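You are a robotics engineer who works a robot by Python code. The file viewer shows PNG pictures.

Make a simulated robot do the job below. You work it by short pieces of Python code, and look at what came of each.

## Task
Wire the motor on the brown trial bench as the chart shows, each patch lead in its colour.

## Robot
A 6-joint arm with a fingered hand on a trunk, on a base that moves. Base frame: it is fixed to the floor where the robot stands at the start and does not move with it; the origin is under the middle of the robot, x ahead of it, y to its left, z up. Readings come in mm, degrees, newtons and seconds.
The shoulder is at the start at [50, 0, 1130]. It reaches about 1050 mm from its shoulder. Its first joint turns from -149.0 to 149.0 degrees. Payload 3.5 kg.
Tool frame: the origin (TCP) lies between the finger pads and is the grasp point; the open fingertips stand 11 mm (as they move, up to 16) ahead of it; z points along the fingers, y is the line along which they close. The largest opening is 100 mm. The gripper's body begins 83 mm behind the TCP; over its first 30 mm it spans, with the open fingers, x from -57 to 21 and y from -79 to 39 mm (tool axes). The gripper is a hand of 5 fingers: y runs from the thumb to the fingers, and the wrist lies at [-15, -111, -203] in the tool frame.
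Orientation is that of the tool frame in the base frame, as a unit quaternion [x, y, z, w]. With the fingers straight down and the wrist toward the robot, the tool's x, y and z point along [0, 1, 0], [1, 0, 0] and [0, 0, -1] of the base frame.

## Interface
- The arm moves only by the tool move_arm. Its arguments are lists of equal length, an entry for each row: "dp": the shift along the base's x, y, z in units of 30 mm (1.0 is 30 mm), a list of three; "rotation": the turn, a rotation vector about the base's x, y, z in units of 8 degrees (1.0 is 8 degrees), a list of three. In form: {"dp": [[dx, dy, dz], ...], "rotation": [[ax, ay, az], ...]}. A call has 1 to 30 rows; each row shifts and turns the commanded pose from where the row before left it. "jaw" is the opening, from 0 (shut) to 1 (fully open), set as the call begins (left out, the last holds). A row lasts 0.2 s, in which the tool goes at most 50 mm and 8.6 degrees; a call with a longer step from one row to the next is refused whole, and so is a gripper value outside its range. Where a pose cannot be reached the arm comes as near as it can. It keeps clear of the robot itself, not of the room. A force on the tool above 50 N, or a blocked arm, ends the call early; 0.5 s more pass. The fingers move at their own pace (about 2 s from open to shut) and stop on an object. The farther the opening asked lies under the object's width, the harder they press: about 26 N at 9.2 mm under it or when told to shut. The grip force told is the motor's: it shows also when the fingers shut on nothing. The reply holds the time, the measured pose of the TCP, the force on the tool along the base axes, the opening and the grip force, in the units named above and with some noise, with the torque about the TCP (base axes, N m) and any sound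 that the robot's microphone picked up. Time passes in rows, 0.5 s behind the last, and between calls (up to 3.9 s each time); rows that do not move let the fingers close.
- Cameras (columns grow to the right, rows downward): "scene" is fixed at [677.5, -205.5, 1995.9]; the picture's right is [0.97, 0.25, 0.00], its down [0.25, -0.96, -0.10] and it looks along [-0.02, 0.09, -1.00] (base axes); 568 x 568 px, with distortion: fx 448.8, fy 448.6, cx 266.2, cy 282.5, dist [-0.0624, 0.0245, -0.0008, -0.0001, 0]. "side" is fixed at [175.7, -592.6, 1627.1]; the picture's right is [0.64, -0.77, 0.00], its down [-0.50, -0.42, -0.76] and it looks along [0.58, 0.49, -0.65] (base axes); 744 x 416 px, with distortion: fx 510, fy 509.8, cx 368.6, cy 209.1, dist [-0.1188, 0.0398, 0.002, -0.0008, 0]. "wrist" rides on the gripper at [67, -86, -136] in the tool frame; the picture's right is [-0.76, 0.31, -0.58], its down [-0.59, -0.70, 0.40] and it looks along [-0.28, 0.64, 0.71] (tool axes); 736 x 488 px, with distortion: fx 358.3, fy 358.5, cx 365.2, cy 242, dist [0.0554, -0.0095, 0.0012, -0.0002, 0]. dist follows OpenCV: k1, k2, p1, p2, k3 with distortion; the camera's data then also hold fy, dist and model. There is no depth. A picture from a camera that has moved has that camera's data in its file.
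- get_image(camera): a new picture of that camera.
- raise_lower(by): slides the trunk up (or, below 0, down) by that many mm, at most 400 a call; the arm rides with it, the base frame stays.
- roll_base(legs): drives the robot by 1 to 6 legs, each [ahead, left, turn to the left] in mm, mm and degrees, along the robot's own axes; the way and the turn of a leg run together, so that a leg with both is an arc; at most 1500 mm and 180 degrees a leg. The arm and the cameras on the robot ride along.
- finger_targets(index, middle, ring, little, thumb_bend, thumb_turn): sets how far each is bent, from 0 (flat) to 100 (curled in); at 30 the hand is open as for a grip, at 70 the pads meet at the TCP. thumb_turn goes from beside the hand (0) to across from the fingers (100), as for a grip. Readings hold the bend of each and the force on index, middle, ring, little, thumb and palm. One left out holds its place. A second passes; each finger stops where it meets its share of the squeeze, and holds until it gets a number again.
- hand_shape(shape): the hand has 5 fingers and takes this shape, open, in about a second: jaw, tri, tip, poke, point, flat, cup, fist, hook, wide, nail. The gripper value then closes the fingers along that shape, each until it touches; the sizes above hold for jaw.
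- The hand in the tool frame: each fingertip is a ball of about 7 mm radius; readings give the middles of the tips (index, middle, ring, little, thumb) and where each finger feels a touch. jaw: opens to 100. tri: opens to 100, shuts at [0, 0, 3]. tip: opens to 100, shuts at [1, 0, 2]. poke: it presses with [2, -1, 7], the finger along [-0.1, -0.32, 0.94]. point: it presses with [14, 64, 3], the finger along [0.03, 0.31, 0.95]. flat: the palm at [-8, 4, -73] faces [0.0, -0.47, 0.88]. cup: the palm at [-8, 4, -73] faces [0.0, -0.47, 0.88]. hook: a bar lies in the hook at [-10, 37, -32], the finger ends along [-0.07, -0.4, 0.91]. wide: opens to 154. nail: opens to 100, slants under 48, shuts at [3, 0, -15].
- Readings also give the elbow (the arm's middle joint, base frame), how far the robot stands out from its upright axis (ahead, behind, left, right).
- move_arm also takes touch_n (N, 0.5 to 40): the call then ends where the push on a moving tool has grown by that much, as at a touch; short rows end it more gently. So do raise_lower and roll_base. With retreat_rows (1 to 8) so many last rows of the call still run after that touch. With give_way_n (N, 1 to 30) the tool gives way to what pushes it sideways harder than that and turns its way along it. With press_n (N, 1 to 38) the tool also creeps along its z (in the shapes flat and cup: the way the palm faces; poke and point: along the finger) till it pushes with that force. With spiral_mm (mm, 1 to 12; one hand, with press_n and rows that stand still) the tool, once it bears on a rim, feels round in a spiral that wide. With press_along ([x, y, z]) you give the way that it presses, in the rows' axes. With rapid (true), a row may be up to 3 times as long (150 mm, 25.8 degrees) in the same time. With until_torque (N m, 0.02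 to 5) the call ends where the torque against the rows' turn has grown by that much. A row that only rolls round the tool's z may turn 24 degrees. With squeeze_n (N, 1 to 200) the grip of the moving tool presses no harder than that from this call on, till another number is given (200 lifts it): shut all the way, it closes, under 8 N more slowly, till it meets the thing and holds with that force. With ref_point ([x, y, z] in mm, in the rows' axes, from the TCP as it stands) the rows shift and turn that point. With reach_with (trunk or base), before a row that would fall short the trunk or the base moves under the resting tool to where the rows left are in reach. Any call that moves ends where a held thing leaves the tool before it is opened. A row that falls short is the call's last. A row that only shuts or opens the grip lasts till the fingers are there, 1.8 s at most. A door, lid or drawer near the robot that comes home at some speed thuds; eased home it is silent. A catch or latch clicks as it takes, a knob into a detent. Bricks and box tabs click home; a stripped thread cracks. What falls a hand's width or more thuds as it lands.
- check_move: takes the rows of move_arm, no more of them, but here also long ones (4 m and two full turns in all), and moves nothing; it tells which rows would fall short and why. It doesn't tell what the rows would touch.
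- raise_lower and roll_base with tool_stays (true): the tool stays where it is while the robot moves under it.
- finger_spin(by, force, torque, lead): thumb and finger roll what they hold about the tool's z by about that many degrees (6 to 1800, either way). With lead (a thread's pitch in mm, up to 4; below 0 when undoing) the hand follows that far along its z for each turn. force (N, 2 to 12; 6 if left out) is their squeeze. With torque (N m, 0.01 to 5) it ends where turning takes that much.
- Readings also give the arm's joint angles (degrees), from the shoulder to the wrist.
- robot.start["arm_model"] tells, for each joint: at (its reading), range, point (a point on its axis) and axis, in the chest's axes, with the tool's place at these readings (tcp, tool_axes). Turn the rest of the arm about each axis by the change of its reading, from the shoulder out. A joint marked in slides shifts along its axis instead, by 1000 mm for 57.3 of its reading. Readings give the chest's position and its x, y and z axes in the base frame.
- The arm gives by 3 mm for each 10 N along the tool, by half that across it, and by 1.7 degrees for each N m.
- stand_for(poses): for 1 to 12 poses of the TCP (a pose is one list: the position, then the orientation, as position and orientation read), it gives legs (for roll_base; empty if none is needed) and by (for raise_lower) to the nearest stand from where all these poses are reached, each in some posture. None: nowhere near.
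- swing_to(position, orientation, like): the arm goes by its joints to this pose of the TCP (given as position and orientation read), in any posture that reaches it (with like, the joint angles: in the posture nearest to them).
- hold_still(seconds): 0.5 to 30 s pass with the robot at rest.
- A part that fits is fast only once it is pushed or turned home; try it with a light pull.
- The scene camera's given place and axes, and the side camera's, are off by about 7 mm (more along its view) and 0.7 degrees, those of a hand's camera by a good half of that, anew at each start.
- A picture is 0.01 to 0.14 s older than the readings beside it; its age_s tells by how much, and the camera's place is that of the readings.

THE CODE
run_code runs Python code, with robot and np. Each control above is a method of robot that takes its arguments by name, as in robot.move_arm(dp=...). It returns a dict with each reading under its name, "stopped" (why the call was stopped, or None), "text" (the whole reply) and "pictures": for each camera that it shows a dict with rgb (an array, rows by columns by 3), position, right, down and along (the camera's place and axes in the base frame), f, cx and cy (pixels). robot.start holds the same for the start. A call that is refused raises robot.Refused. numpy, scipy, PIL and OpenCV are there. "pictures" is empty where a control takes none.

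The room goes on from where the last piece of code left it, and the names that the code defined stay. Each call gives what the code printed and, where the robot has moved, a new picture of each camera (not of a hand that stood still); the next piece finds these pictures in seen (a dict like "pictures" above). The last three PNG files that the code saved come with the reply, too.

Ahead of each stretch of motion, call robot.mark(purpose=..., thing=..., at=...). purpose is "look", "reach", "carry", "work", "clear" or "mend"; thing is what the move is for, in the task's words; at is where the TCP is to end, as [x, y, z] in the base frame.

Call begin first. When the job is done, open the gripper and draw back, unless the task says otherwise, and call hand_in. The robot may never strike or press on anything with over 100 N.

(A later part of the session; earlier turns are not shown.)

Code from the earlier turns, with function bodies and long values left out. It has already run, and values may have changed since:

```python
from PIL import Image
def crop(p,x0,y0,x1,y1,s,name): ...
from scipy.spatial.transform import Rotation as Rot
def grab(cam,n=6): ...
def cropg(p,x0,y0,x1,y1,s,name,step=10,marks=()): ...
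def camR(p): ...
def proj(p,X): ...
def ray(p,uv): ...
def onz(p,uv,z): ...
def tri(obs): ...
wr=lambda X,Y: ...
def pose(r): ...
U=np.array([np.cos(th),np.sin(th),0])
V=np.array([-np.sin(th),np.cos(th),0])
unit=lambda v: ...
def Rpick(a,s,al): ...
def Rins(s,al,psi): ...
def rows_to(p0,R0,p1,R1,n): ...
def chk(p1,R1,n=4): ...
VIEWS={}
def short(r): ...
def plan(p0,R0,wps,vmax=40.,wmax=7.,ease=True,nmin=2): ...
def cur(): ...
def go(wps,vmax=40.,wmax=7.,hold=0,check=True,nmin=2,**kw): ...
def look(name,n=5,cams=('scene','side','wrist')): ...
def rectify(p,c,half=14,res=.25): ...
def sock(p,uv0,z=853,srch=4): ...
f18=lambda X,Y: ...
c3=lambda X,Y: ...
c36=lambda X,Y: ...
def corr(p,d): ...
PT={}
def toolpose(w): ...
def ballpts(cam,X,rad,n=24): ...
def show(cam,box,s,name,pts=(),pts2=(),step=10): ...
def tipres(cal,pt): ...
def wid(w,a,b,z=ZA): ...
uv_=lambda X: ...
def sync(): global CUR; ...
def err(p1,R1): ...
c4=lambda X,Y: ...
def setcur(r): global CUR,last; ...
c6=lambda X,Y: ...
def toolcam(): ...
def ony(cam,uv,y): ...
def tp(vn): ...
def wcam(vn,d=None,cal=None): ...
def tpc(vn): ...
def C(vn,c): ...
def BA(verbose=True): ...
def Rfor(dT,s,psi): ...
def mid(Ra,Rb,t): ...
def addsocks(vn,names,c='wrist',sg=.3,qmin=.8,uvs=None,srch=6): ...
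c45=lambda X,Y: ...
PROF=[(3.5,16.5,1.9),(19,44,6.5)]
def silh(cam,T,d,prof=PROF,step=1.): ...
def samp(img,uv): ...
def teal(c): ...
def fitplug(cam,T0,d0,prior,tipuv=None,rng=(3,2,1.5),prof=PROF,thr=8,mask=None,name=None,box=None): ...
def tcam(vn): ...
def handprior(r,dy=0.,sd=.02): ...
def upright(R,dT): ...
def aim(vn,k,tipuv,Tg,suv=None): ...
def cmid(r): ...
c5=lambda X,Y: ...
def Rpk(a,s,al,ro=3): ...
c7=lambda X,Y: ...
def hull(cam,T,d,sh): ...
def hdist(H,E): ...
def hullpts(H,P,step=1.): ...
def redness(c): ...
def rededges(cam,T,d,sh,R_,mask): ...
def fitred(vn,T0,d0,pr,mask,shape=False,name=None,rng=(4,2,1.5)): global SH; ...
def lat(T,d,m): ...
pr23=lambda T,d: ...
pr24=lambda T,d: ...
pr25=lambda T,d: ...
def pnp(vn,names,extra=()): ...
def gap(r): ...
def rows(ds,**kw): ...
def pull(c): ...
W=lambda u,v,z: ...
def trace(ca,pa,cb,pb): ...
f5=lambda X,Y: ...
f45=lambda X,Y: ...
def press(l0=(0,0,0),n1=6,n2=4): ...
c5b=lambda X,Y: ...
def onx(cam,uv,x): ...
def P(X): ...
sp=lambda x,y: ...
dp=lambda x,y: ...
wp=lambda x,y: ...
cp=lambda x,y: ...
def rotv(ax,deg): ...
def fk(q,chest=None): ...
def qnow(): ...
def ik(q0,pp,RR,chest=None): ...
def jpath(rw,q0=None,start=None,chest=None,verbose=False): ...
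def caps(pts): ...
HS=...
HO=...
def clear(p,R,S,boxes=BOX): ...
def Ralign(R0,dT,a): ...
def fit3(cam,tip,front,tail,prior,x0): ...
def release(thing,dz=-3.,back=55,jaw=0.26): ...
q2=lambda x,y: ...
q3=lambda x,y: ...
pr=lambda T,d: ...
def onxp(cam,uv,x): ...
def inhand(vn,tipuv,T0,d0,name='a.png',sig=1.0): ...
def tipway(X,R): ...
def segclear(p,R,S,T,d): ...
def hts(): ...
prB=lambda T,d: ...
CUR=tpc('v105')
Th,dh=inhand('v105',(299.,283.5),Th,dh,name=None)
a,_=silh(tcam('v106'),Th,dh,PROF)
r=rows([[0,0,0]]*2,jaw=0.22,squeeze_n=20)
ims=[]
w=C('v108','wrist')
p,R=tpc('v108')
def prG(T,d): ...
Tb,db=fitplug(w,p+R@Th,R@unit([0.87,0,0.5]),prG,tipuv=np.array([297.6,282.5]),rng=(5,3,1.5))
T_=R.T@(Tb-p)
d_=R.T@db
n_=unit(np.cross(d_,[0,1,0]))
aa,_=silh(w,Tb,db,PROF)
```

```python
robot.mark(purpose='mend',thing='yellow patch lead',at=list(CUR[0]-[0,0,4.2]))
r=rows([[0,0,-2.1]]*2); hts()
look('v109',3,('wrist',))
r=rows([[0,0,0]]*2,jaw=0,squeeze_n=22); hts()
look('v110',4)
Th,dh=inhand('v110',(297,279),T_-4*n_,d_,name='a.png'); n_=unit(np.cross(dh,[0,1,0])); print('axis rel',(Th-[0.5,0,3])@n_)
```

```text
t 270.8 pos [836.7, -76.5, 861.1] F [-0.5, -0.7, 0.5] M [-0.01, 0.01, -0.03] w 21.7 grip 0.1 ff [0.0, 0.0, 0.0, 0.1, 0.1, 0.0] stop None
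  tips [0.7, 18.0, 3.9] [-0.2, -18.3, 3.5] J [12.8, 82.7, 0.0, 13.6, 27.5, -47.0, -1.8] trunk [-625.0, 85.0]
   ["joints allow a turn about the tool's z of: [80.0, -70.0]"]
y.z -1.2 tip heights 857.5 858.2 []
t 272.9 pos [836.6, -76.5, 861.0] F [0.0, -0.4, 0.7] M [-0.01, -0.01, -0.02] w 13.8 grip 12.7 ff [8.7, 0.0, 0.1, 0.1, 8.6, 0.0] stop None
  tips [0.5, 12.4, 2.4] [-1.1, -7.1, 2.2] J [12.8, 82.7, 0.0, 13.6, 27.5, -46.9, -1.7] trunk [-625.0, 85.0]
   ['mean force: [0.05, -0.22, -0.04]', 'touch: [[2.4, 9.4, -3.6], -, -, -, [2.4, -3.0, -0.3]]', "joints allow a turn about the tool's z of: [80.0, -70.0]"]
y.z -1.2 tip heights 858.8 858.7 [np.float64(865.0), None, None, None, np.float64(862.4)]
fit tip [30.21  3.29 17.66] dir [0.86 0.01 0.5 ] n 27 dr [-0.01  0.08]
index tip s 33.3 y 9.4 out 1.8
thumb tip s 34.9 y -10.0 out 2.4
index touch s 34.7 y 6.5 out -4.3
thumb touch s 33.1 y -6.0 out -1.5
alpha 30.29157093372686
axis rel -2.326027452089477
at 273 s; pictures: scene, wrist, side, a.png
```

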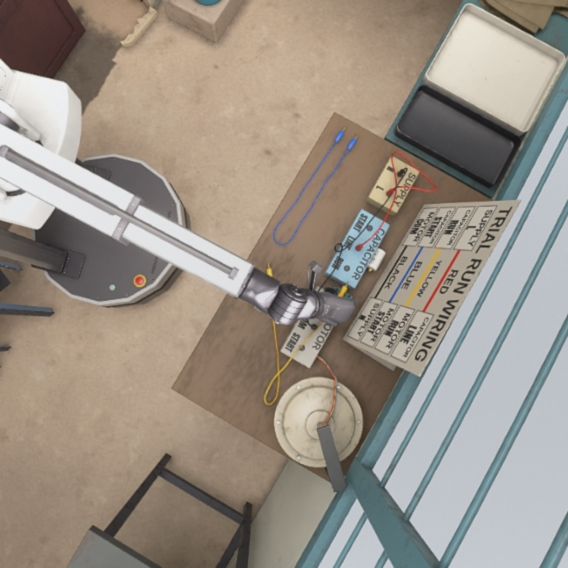

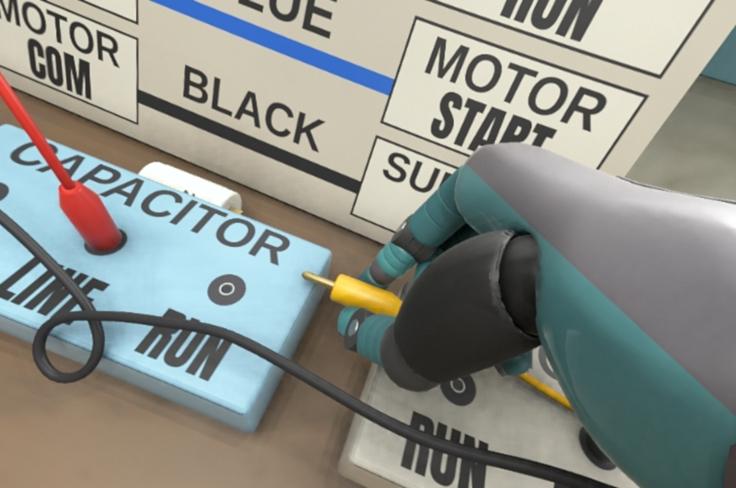

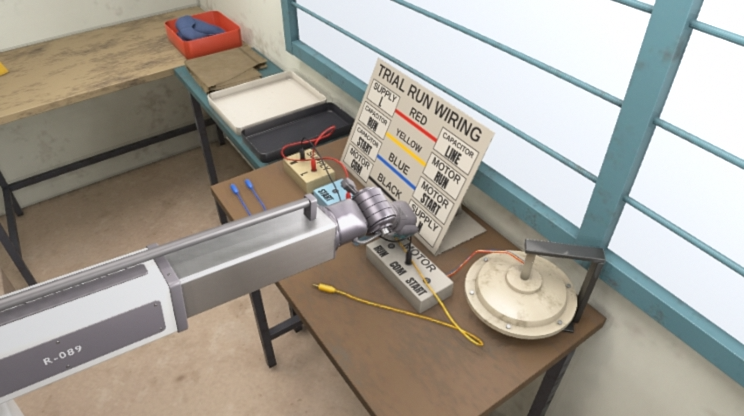

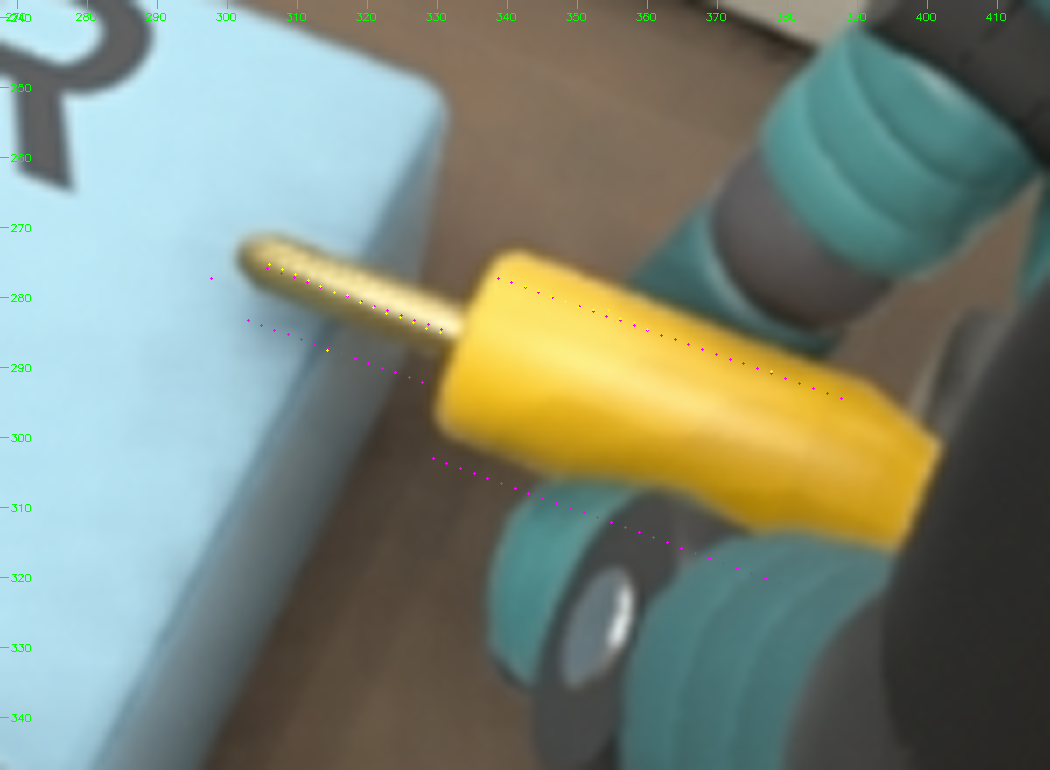

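```python
robot.mark(purpose='mend',thing='yellow patch lead',at=list(CUR[0]+[0,0,3.3]))
r=rows([[0,0,0]]*2+[[0,0,1.65]]*2,jaw=0.22); hts()
def bridge(vn,socks,T0,d0,va=175.5,vb=133.5):
    pnp(vn,socks); w=C(vn,'wrist'); p,R=tpc(vn)
    def prG(T,d):
        s1=(T@V-va)/(d@V); s2=(T@V-vb)/(d@V); r2=np.interp(s2,[44,53],[6.4,3.5])
        return np.r_[(T[2]-max(s1-3,2)*d[2]-861.3)/.3,(T[2]-s2*d[2]-859.5-r2)/.3]
    Tb,db=fitplug(w,T0,d0,prG,rng=(5,3,1.5),name='a.png')
    T_=R.T@(Tb-p); d_=R.T@db; n_=unit(np.cross(d_,[0,1,0])); print('tcp',p,'tip',P(Tb),T_,d_,'axis rel',(T_-[0.5,0,3])@n_,'s',(T_-[0.5,0,3])@d_, 'y',(T_-32*d_)[1])
    return Tb,db,T_,d_
look('v111',4)
Tb2,db2,T_,d_=bridge('v111',['CR'],Tb,db)
for v in ('v108','v109','v110','v111'):
    w=C(v,'wrist'); print(v,sock(w,proj(w,PT['CR']),859.5,6),tp(v)[0],VIEWS[v]['r']['joint angles'])
```

```text
t 274.9 pos [836.1, -76.3, 864.6] F [0.5, 0.1, 0.9] M [0.0, 0.02, 0.02] w 21.4 grip 0.0 ff [0.0, 0.0, 0.0, 0.0, 0.1, 0.0] stop None
  tips [0.5, 17.8, 3.9] [-0.5, -18.5, 3.2] J [12.9, 83.0, 0.0, 13.6, 27.4, -47.2, -1.6] trunk [-625.0, 85.0]
   ["joints allow a turn about the tool's z of: [80.0, -70.0]"]
y.z -1.2 tip heights 860.8 861.8 []
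CR [-0.53  0.31] 0.92
pose fix [ 0.16 -0.18  0.02  0.   -0.   -0.01]
fit tip [847.31 -44.77 861.07] dir [ 0.26  0.96 -0.07] n 53 dr [-0.03 -0.03]
tcp [835.56 -76.86 864.47] tip [828.8 181.8 861.1] [29.    3.43 18.06] [0.86 0.01 0.5 ] axis rel -1.380873116379614 s 32.251197989442936 y 3.014204604902509
v108 (array([224.5, 295.5]), np.float32(0.9189773)) [834.69 -78.42 868.74] [13.0, 83.3, 0.0, 13.6, 27.4, -47.5, -1.6]
v109 (array([226.2 , 289.19]), np.float32(0.9241159)) [836.77 -75.97 861.06] [12.8, 82.7, 0.0, 13.6, 27.5, -47.0, -1.8]
v110 (array([226.48, 288.92]), np.float32(0.9252356)) [836.71 -75.94 860.96] [12.8, 82.7, 0.0, 13.6, 27.5, -46.9, -1.7]
v111 (array([226.44, 291.51]), np.float32(0.9199604)) [835.4  -76.68 864.45] [12.9, 83.0, 0.0, 13.6, 27.4, -47.2, -1.6]
at 275 s; pictures: scene, wrist, side, a.png
```

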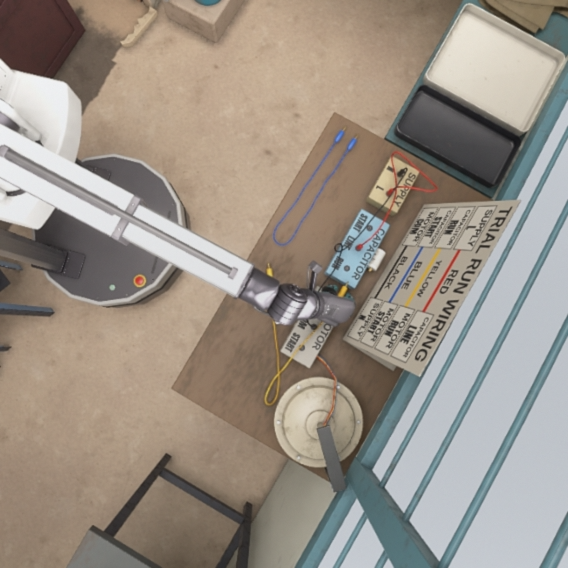

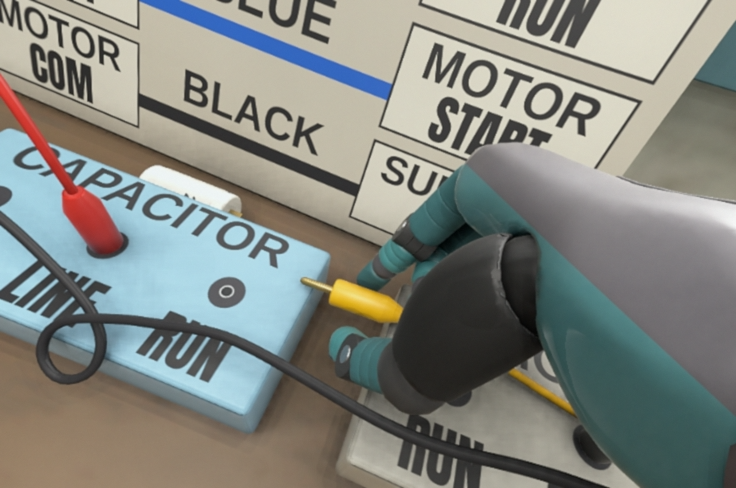

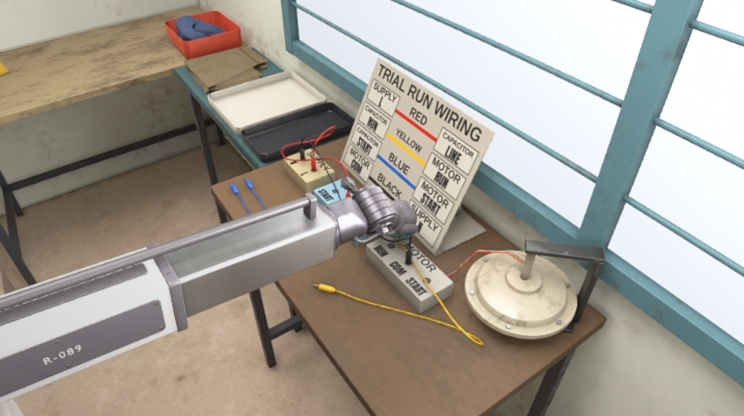

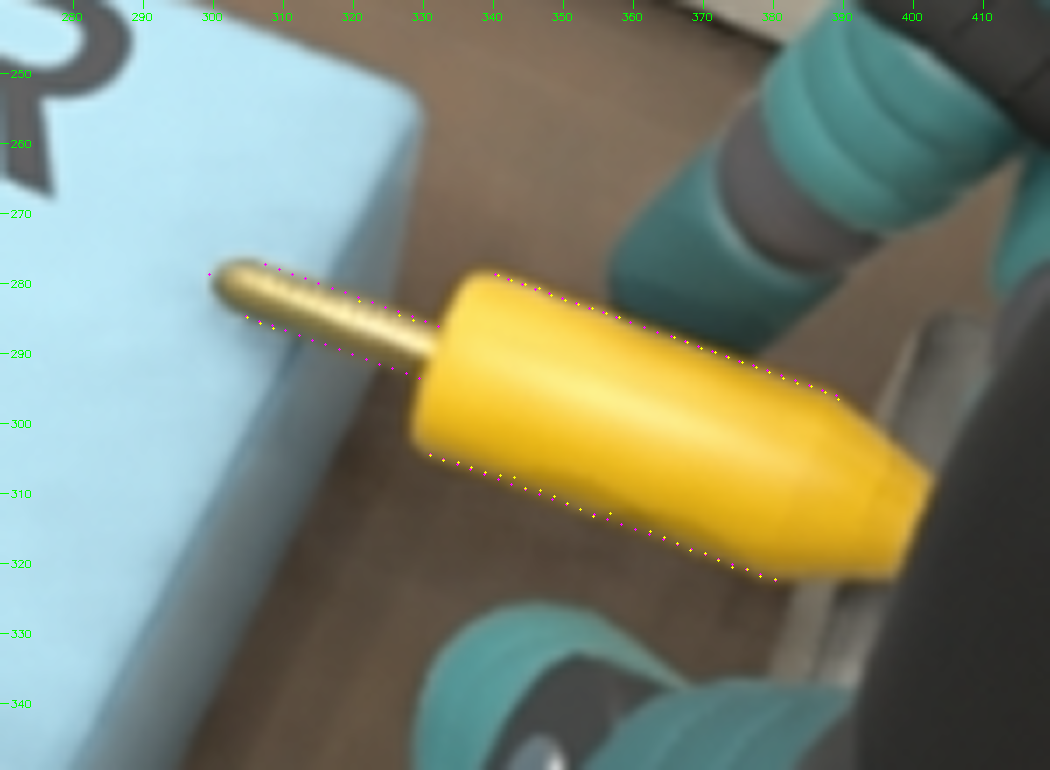

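```python
robot.mark(purpose='mend',thing='yellow patch lead',at=list(CUR[0]+[0,0,1.2]))
r=rows([[0,0,1.2]]+[[0,0,0]]*4,jaw=0,squeeze_n=24); hts()
look('v112',4)
Th,dh=inhand('v112',(299.3,281),T_+1.2*n_,d_,name='a.png'); n_=unit(np.cross(dh,[0,1,0])); print('axis rel',(Th-[0.5,0,3])@n_)
```

```text
t 276.4 pos [835.8, -77.4, 866.4] F [0.1, -0.1, 0.2] M [0.0, -0.01, -0.01] w 10.3 grip 24.2 ff [20.5, 0.0, 0.0, 0.0, 20.8, 0.0] stop None
  tips [0.9, 13.3, 3.4] [0.0, -8.0, 2.4] J [12.9, 83.1, 0.0, 13.6, 27.4, -47.3, -1.6] trunk [-625.0, 85.0]
   ['mean force: [0.21, -0.02, -0.28]', 'touch: [[1.0, 9.4, 1.4], -, -, -, [-0.8, -3.3, 1.8]]', "joints allow a turn about the tool's z of: [80.0, -70.0]"]
y.z -1.3 tip heights 862.7 863.7 [np.float64(864.7), None, None, None, np.float64(863.8)]
fit tip [28.27  3.13 19.05] dir [0.85 0.   0.53] n 31 dr [-0.36  0.01]
index tip s 31.5 y 10.2 out 1.1
thumb tip s 32.8 y -11.1 out 0.7
index touch s 32.5 y 6.3 out -0.7
thumb touch s 33.8 y -6.4 out 0.6
alpha 31.750160540711484
axis rel -0.961298726276155
at 276 s; pictures: scene, wrist, side, a.png
```

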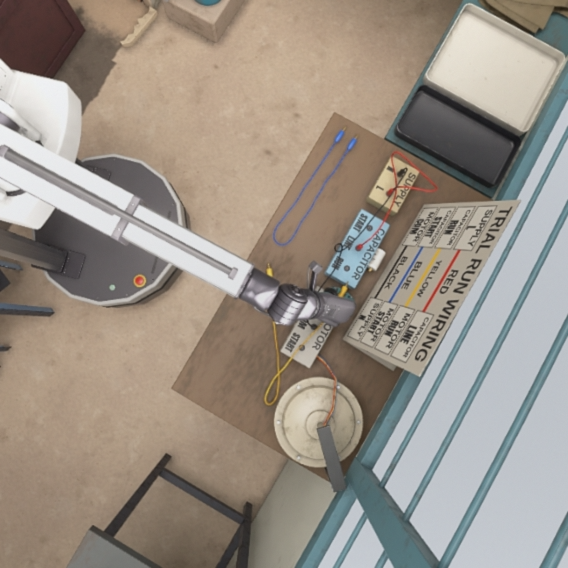

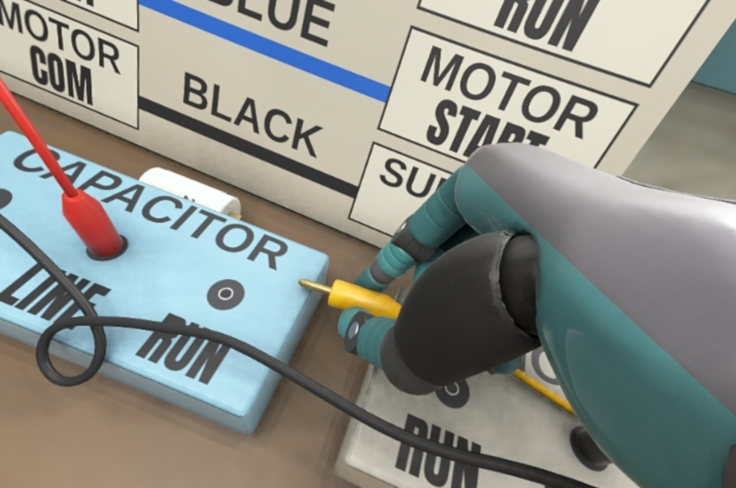

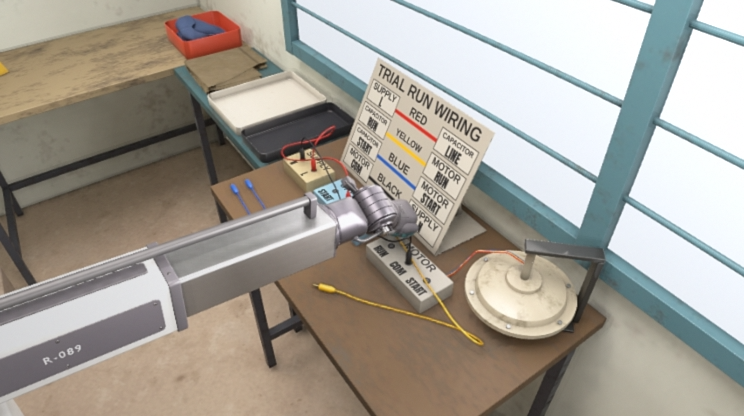

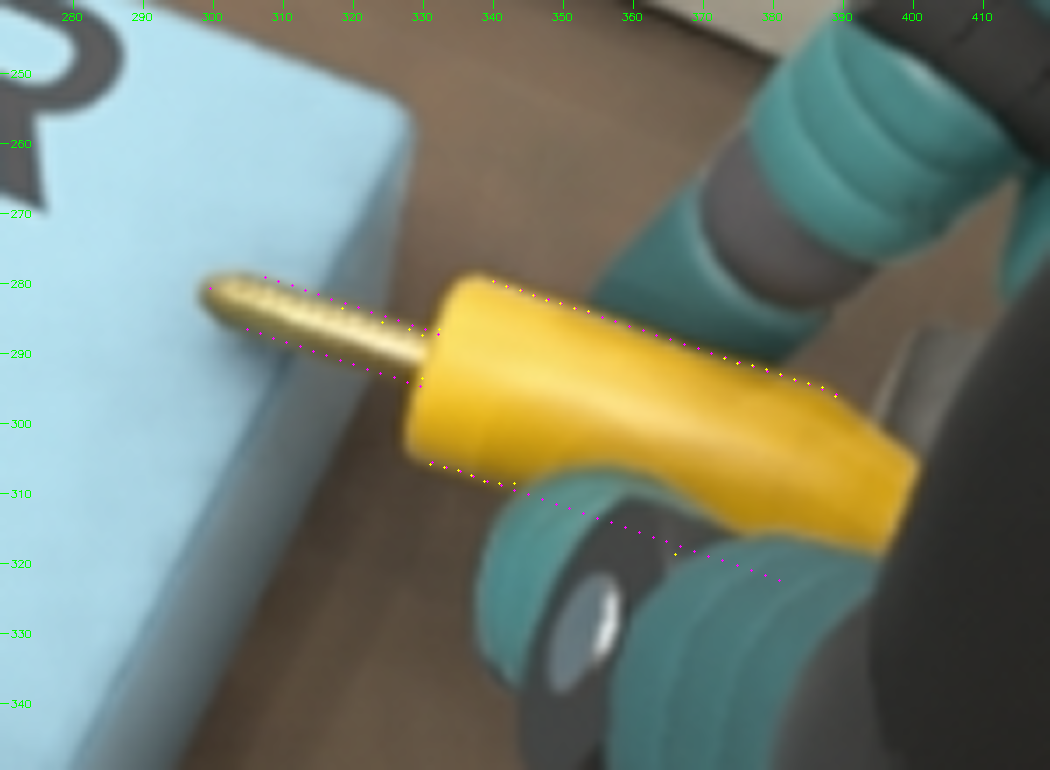

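```python
p0,R0=CUR
Ri=Rfor(dh,1,38); pi_=PT['MR']+[0,0,14]-Ri@Th
wps=[(p0+[0,0,22],R0),tipway(W(822,150,902),mid(R0,Ri,.45)),tipway(W(812,108,903),mid(R0,Ri,.93)),tipway(W(809.5,99,892),Ri),(pi_,Ri)]
rw=plan(p0,R0,wps,22,6.5); Q=jpath(rw)
pp,RR=p0,R0; mn=[]
for d_,r_ in zip(rw['dp'],rw['rotation']):
    pp=pp+np.array(d_)*30; RR=Rot.from_rotvec(np.array(r_)*8,degrees=True).as_matrix()@RR; mn.append(clear(pp,RR,HS))
print(np.min(mn,0))
robot.mark(purpose='carry',thing='yellow patch lead',at=list(pi_))
r=go(wps,22,6.5)
look('v113',5)
w=C('v113','wrist'); a,_=silh(tcam('v113'),Th,dh,PROF)
show(w,(230,220,420,370),6,'a.png',a,[proj(w,PT['MR'])])
s_=C('v113','side'); c=proj(s_,PT['MR']); show(s_,(c[0]-40,c[1]-50,c[0]+40,c[1]+20),13,'b.png',[c],[proj(s_,CUR[0]+CUR[1]@Th)])
```

```text
rows 17 min|J6| 27.8 max step [1.  2.2 0.5 6.8 2.4 2.9] slide 8.6 13.6 end [  2.  81.   9. -53. -28.  -9.]
[232.74  22.77  17.61 251.99  95.42  36.52  49.01]
t 280.7 pos [803.6, -120.2, 907.5] F [-0.3, -0.4, -0.7] M [0.03, 0.02, -0.01] w 5.3 grip 24.1 ff [24.0, 0.0, 0.0, 0.0, 24.1, 0.1] stop None
  tips [1.5, 13.0, 3.1] [-1.5, -9.1, 1.4] J [1.7, 80.6, 0.0, 8.8, -53.1, -27.6, -9.2] trunk [-625.0, 85.0]
   ['touch: [[1.0, 7.7, 2.3], -, -, -, [-0.9, -4.1, 1.6]]', "joints allow a turn about the tool's z of: [0.0, -120.0]"]
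at 281 s; pictures: scene, wrist, side, a.png, b.png
```

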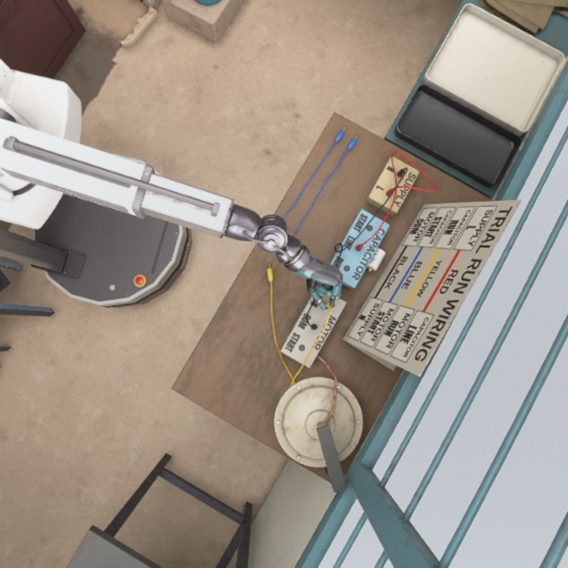

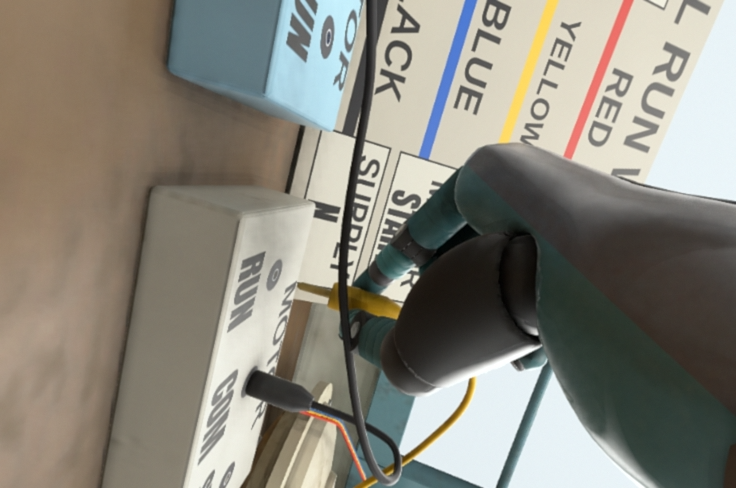

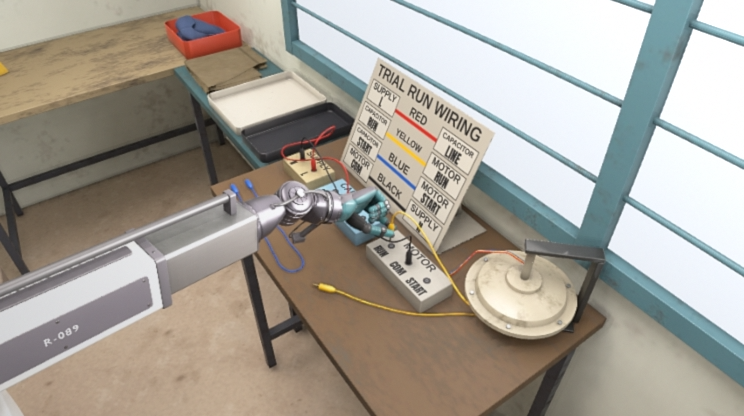

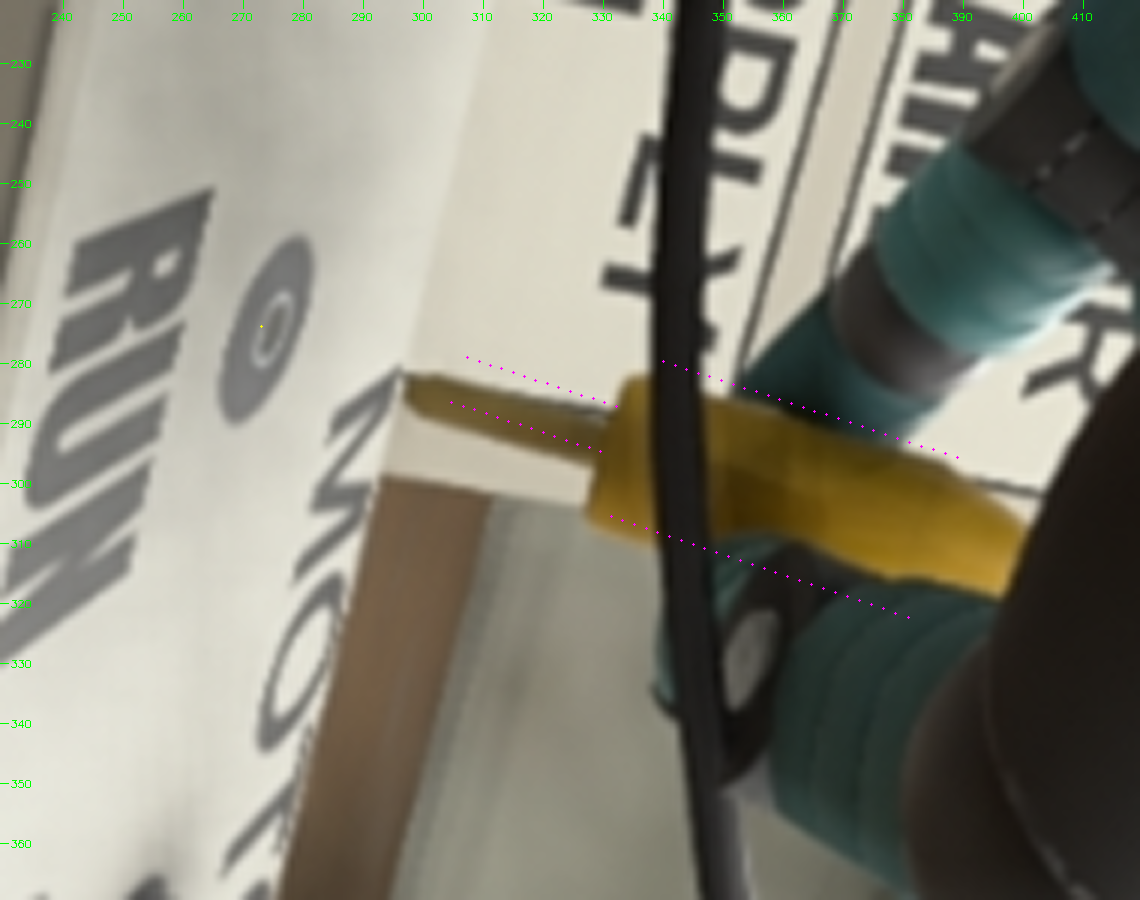

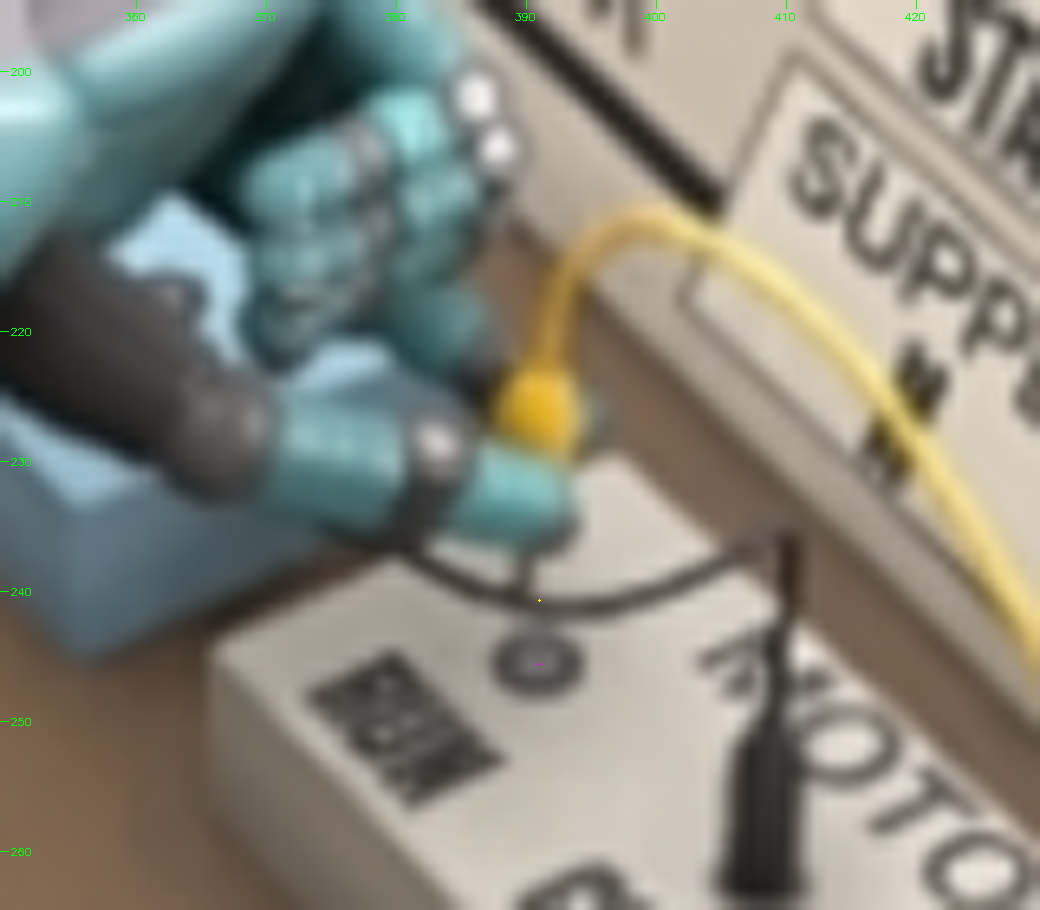

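```python
def pinfit(vn,k,tipuv,frontuv,sidepts,T0,d0,tailuv=None):
    w=C(vn,'wrist'); suv,q=sock(w,proj(w,PT[k]),859.5,6); print('socket',suv,q)
    pnp(vn,[],extra=[(PT[k],suv,.15)])
    w=C(vn,'wrist'); s_=C(vn,'side'); p,R=tpc(vn); r=VIEWS[vn]['r']; c=p+R@cmid(r)
    def pri(T,d):
        out=[]
        for uv,sg in sidepts:
            a_,b_=proj(s_,T),proj(s_,T-50*d); n=unit(np.array([-(b_-a_)[1],(b_-a_)[0]])); out.append((np.array(uv)-a_)@n/sg)
        e=(c-T)-((c-T)@d)*d
        return np.r_[out,e/1.]
    T,d=fit3(w,np.array(tipuv),np.array(frontuv),None if tailuv is None else np.array(tailuv),pri,np.r_[p+R@T0,R@d0])
    print('tip-socket',P(T-PT[k]),'dir',P(d*100),'tool',R.T@(T-p),R.T@d)
    aa,_=silh(w,T,d,PROF); return T,d,R.T@(T-p),R.T@d,aa
T,d,Th2,dh2,aa=pinfit('v113','MR',(296.6,284.6),(331,293.3),[((389.7,238.5),.3),((391.1,226),.3),((391.6,222),.5)],Th,dh,tailuv=(401,313.5))
show(C('v113','wrist'),(250,240,420,350),6,'a.png',aa)
```

```text
socket [274.29 274.06] 0.91289735
pose fix [-0.27  0.08 -0.52  0.    0.02  0.  ]
res [-0.9 -0.6  0.3  0.5  1.   0.2  0.  -0.5 -0.3 -0.1  0.2 -1.1 -0. ]
tip-socket [-4.3  0.2 13.1] dir [ -8.2  -1.6 -99.7] tool [29.47 -0.52 17.44] [ 0.87 -0.08  0.49]
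at 281 s; pictures: a.png
```

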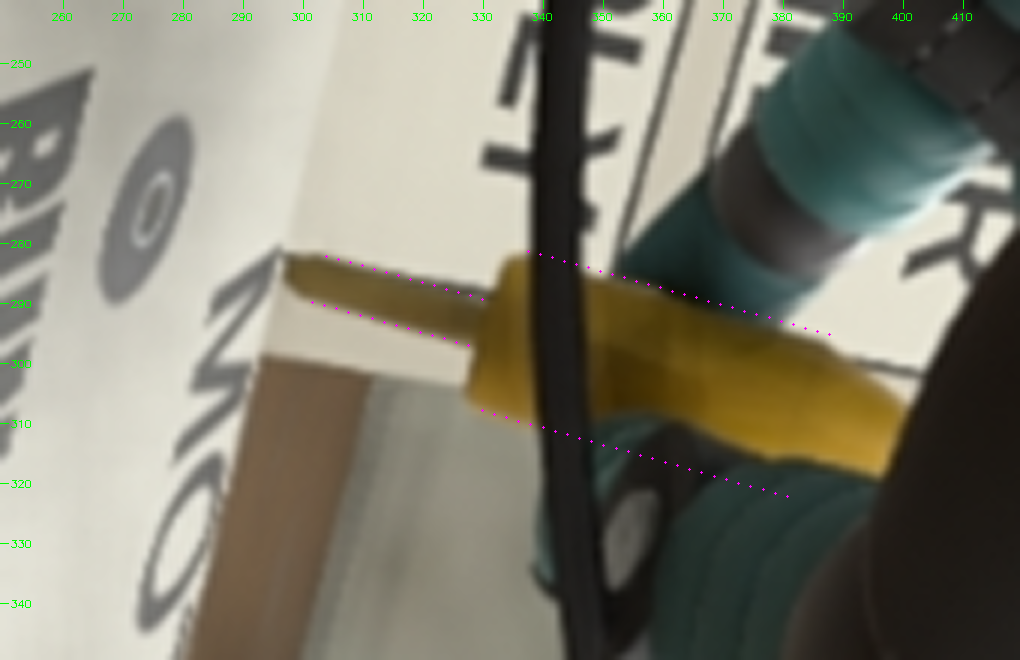

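```python
Th,dh=Th2,dh2
CUR=tpc('v113'); Ru=upright(CUR[1],dh); pt=PT['MR']+[0,0,3.5]-Ru@Th
print(clear(pt-[0,0,21],Ru,HO))
robot.mark(purpose='carry',thing='yellow patch lead',at=list(pt))
r=go([(pt,Ru)],5,2)
def both(vn,k):
    look(vn,6,('wrist','side')); w=C(vn,'wrist'); s_=C(vn,'side'); c=proj(s_,PT[k]); a,_=silh(tcam(vn),Th,dh,PROF)
    cw=proj(tcam(vn),Th); show(w,(cw[0]-35,cw[1]-35,cw[0]+115,cw[1]+50),7,'a.png',a,[proj(w,PT[k])])
    show(s_,(c[0]-22,c[1]-32,c[0]+22,c[1]+10),20,'b.png',[c],[proj(s_,CUR[0]+CUR[1]@Th)],step=5)
both('v114','MR')
```

```text
[224.52  35.26   4.79 249.07  86.98  29.53  44.79]
t 281.8 pos [804.2, -119.5, 898.7] F [0.2, 0.7, 0.7] M [0.03, -0.05, -0.02] w 5.2 grip 24.0 ff [24.0, 0.0, 0.1, 0.0, 24.1, 0.0] stop None
  tips [1.5, 13.0, 3.1] [-1.5, -9.1, 1.4] J [1.8, 78.4, 0.0, 8.6, -65.6, -24.0, 4.6] trunk [-625.0, 85.0]
   ['touch: [[1.8, 8.0, 1.0], -, -, -, [-0.5, -5.0, 2.3]]', "joints allow a turn about the tool's z of: [0.0, 0.0]"]
at 282 s; pictures: scene, wrist, side, a.png, b.png
```

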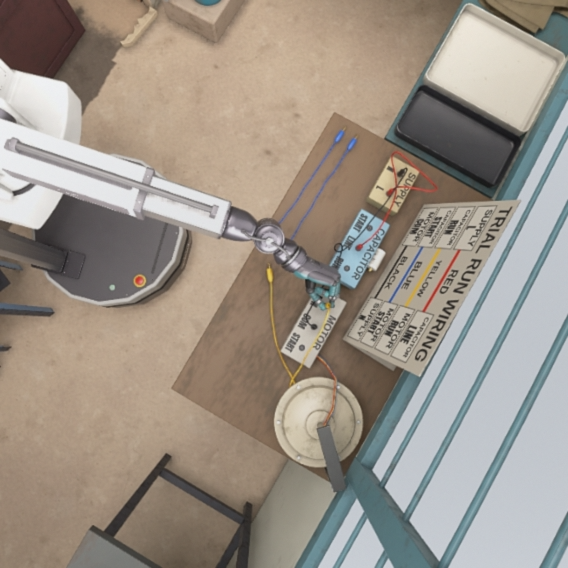

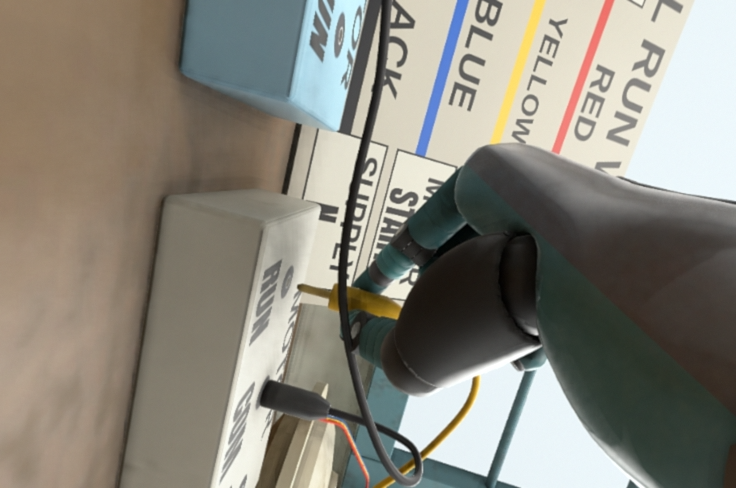

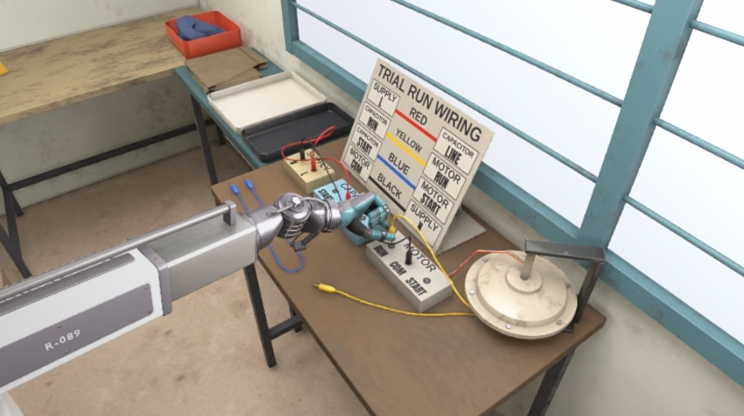

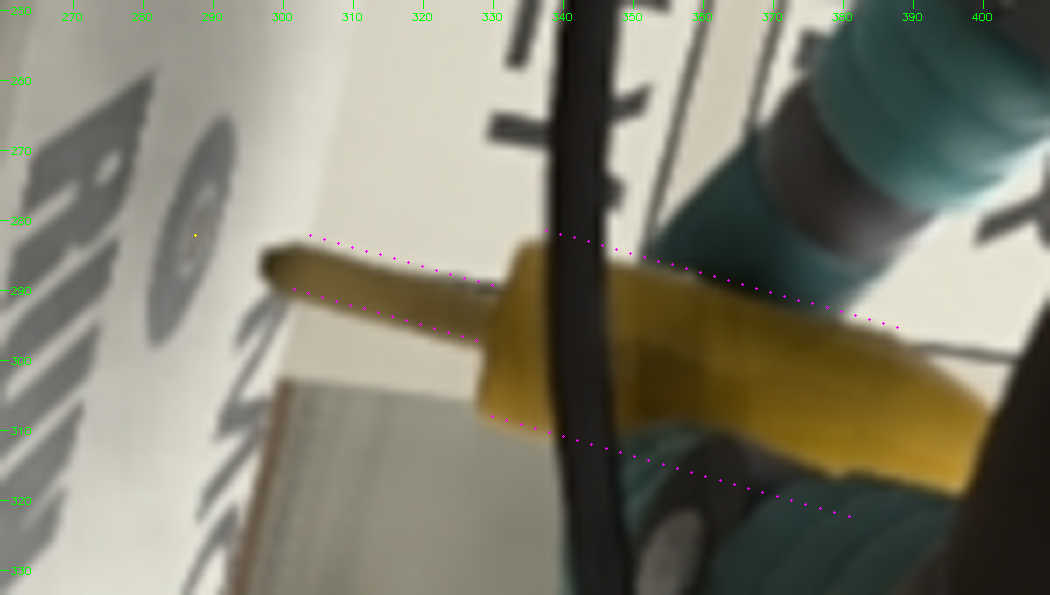

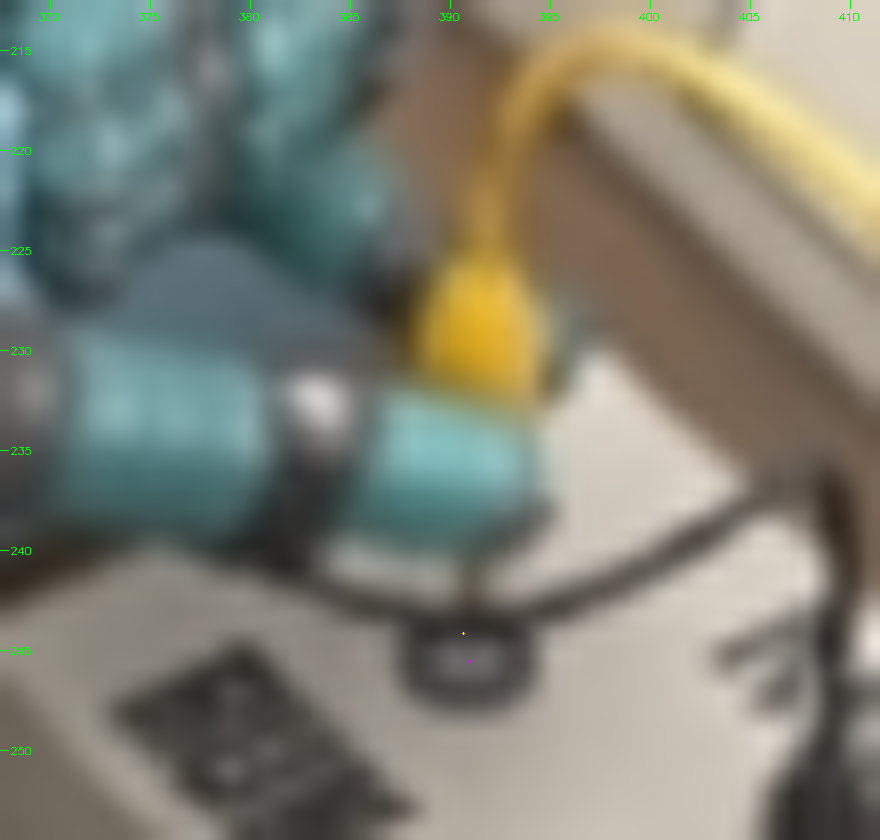

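```python
T,d,Th2,dh2,aa=pinfit('v114','MR',(296.8,286.0),(331,294.3),[((391.05,241.7),.2),((391.6,229),.3),((391.9,224),.5)],Th,dh,tailuv=(401,314))
e=PT['MR']-T; e[2]=0; print(e)
robot.mark(purpose='work',thing='yellow patch lead',at=list(CUR[0]+e-[0,0,21]))
r=rows([e+[0,0,-1.5]]+[[0,0,-2.7]]*4,touch_n=3)
Th,dh=Th2,dh2
both('v115','MR'); print('tip',P(CUR[0]+CUR[1]@Th-PT['MR']))
```

```text
socket [286.95 280.61] 0.8715047
pose fix [-0.25 -0.56  0.38 -0.02  0.01 -0.  ]
res [-1.1 -0.6  0.4  0.6  1.1  0.2 -0.  -0.2 -0.1  0.1 -0.3 -0.2  0. ]
tip-socket [-0.8 -0.8  4.8] dir [  -0.8   -0.6 -100. ] tool [29.06 -0.93 17.75] [ 0.87 -0.08  0.49]
[0.98 0.58 0.  ]
t 283.9 pos [806.6, -119.8, 887.9] F [0.7, -0.2, 1.0] M [0.01, -0.02, 0.03] w 5.2 grip 23.9 ff [24.5, 0.1, 0.1, 0.0, 23.8, 0.0] stop stopped in row 5: the force on the tool changed by as much as was asked; the commanded pose now lies on the row's line, as far along as the tool got
  tips [1.5, 13.0, 3.1] [-2.3, -9.2, 1.9] J [1.8, 77.4, 0.0, 8.8, -67.7, -23.6, 6.9] trunk [-625.0, 85.0]
   ['touch: [[1.1, 8.0, 1.4], -, -, -, [-1.6, -3.9, 1.4]]', "joints allow a turn about the tool's z of: [0.0, 0.0]", "stopped in row 5: the force on the tool changed by as much as was asked; the commanded pose now lies on the row's line, as far along as the tool got"]
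tip [ 1.7  0.7 -5.9]
at 284 s; pictures: scene, wrist, side, a.png, b.png
```

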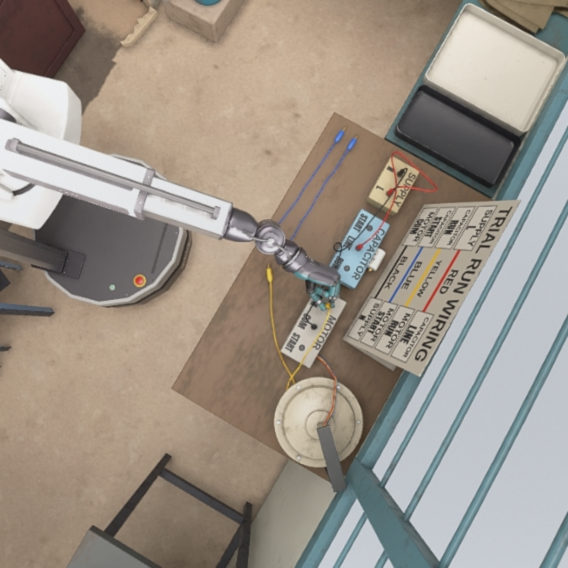

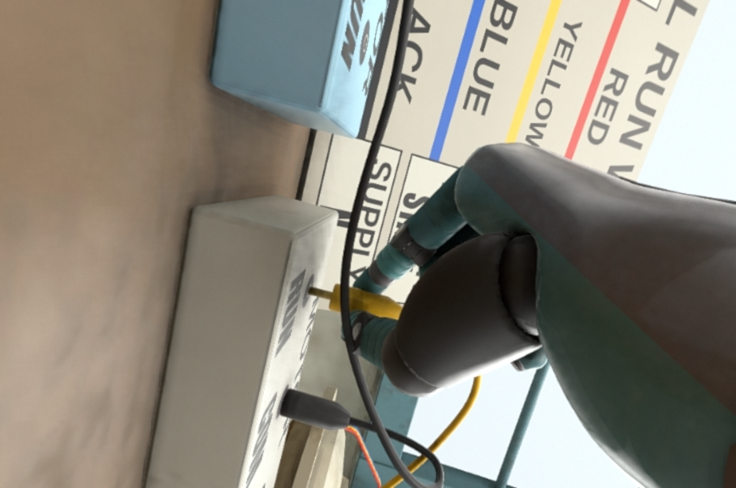

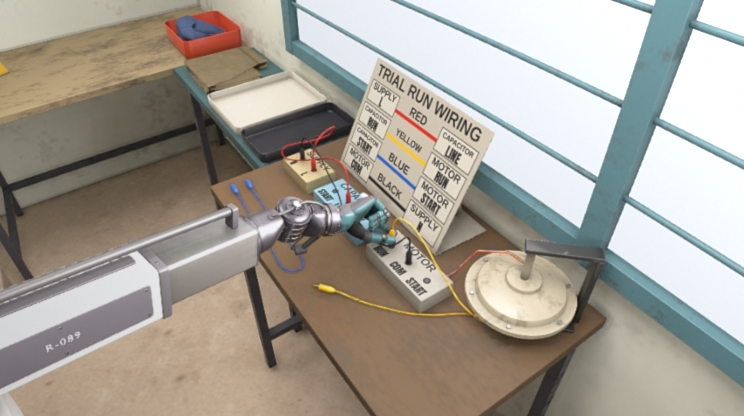

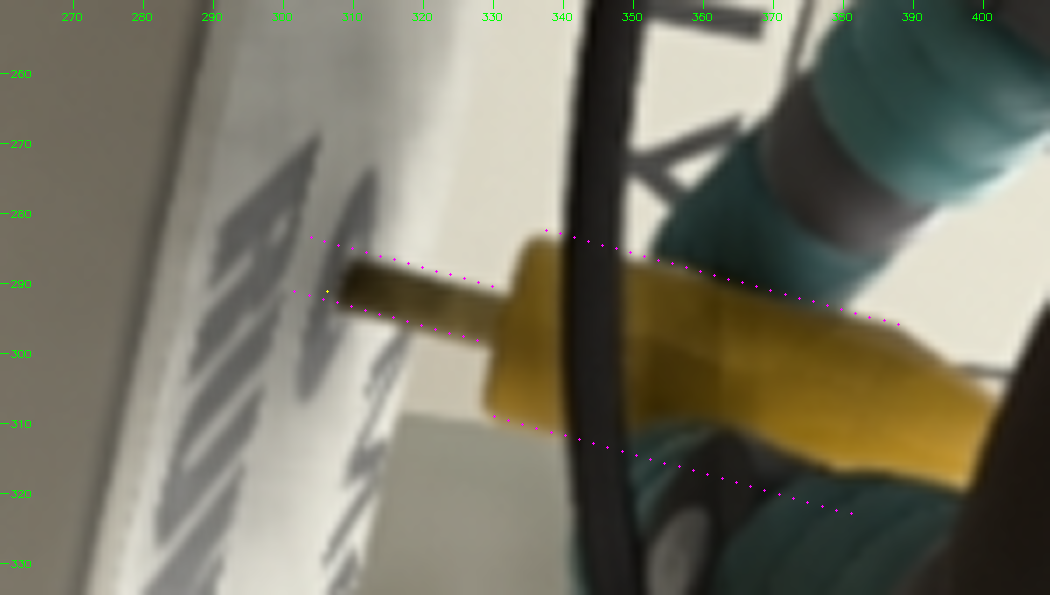

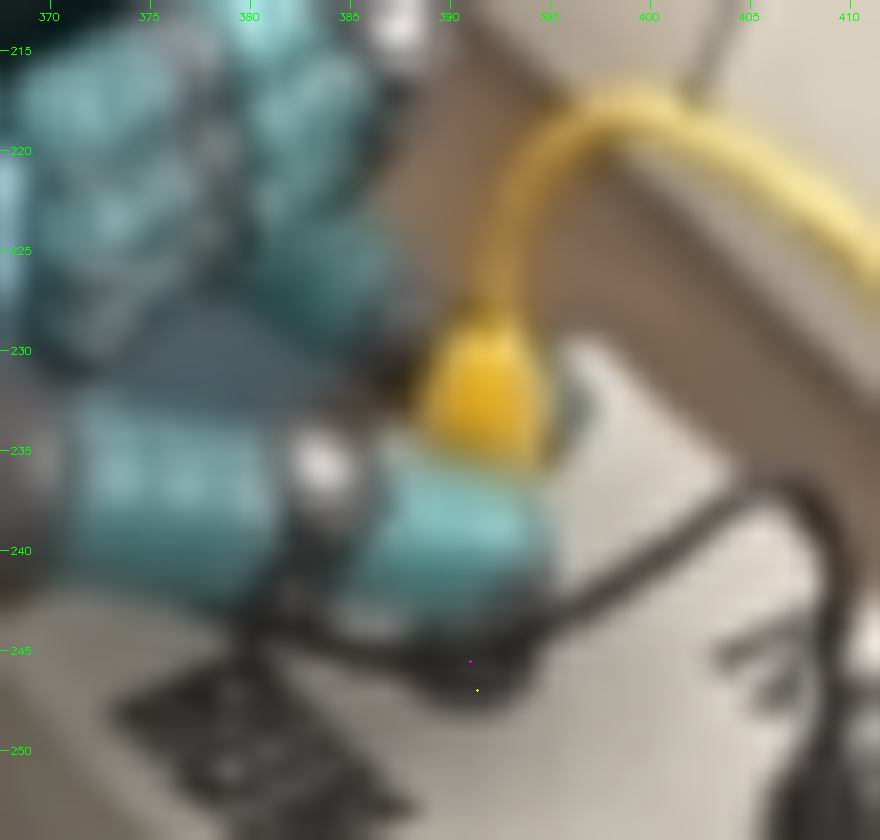

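```python
robot.mark(purpose='work',thing='yellow patch lead',at=list(CUR[0]-[0,0,12]))
r=rows([[0,0,-2]]*9,touch_n=19,squeeze_n=26)
both('v116','MR'); print('tip',P(CUR[0]+CUR[1]@Th-PT['MR']))
```

```text
t 286.0 pos [805.5, -119.3, 876.0] F [-0.4, -0.3, 16.4] M [0.01, -0.18, 0.02] w 3.1 grip 26.3 ff [24.3, 0.0, 0.0, 0.0, 25.3, 0.0] stop None
  tips [0.8, 10.6, 3.3] [-5.8, -8.1, 0.5] J [1.7, 76.1, 0.0, 9.0, -71.2, -23.0, 10.7] trunk [-625.0, 85.0]
   ['touch: [[0.7, 9.0, 2.0], -, -, -, [-4.9, -3.4, 0.3]]', "joints allow a turn about the tool's z of: [0.0, 0.0]"]
tip [  0.7   0.8 -17.4]
at 286 s; pictures: scene, wrist, side, a.png, b.png
```

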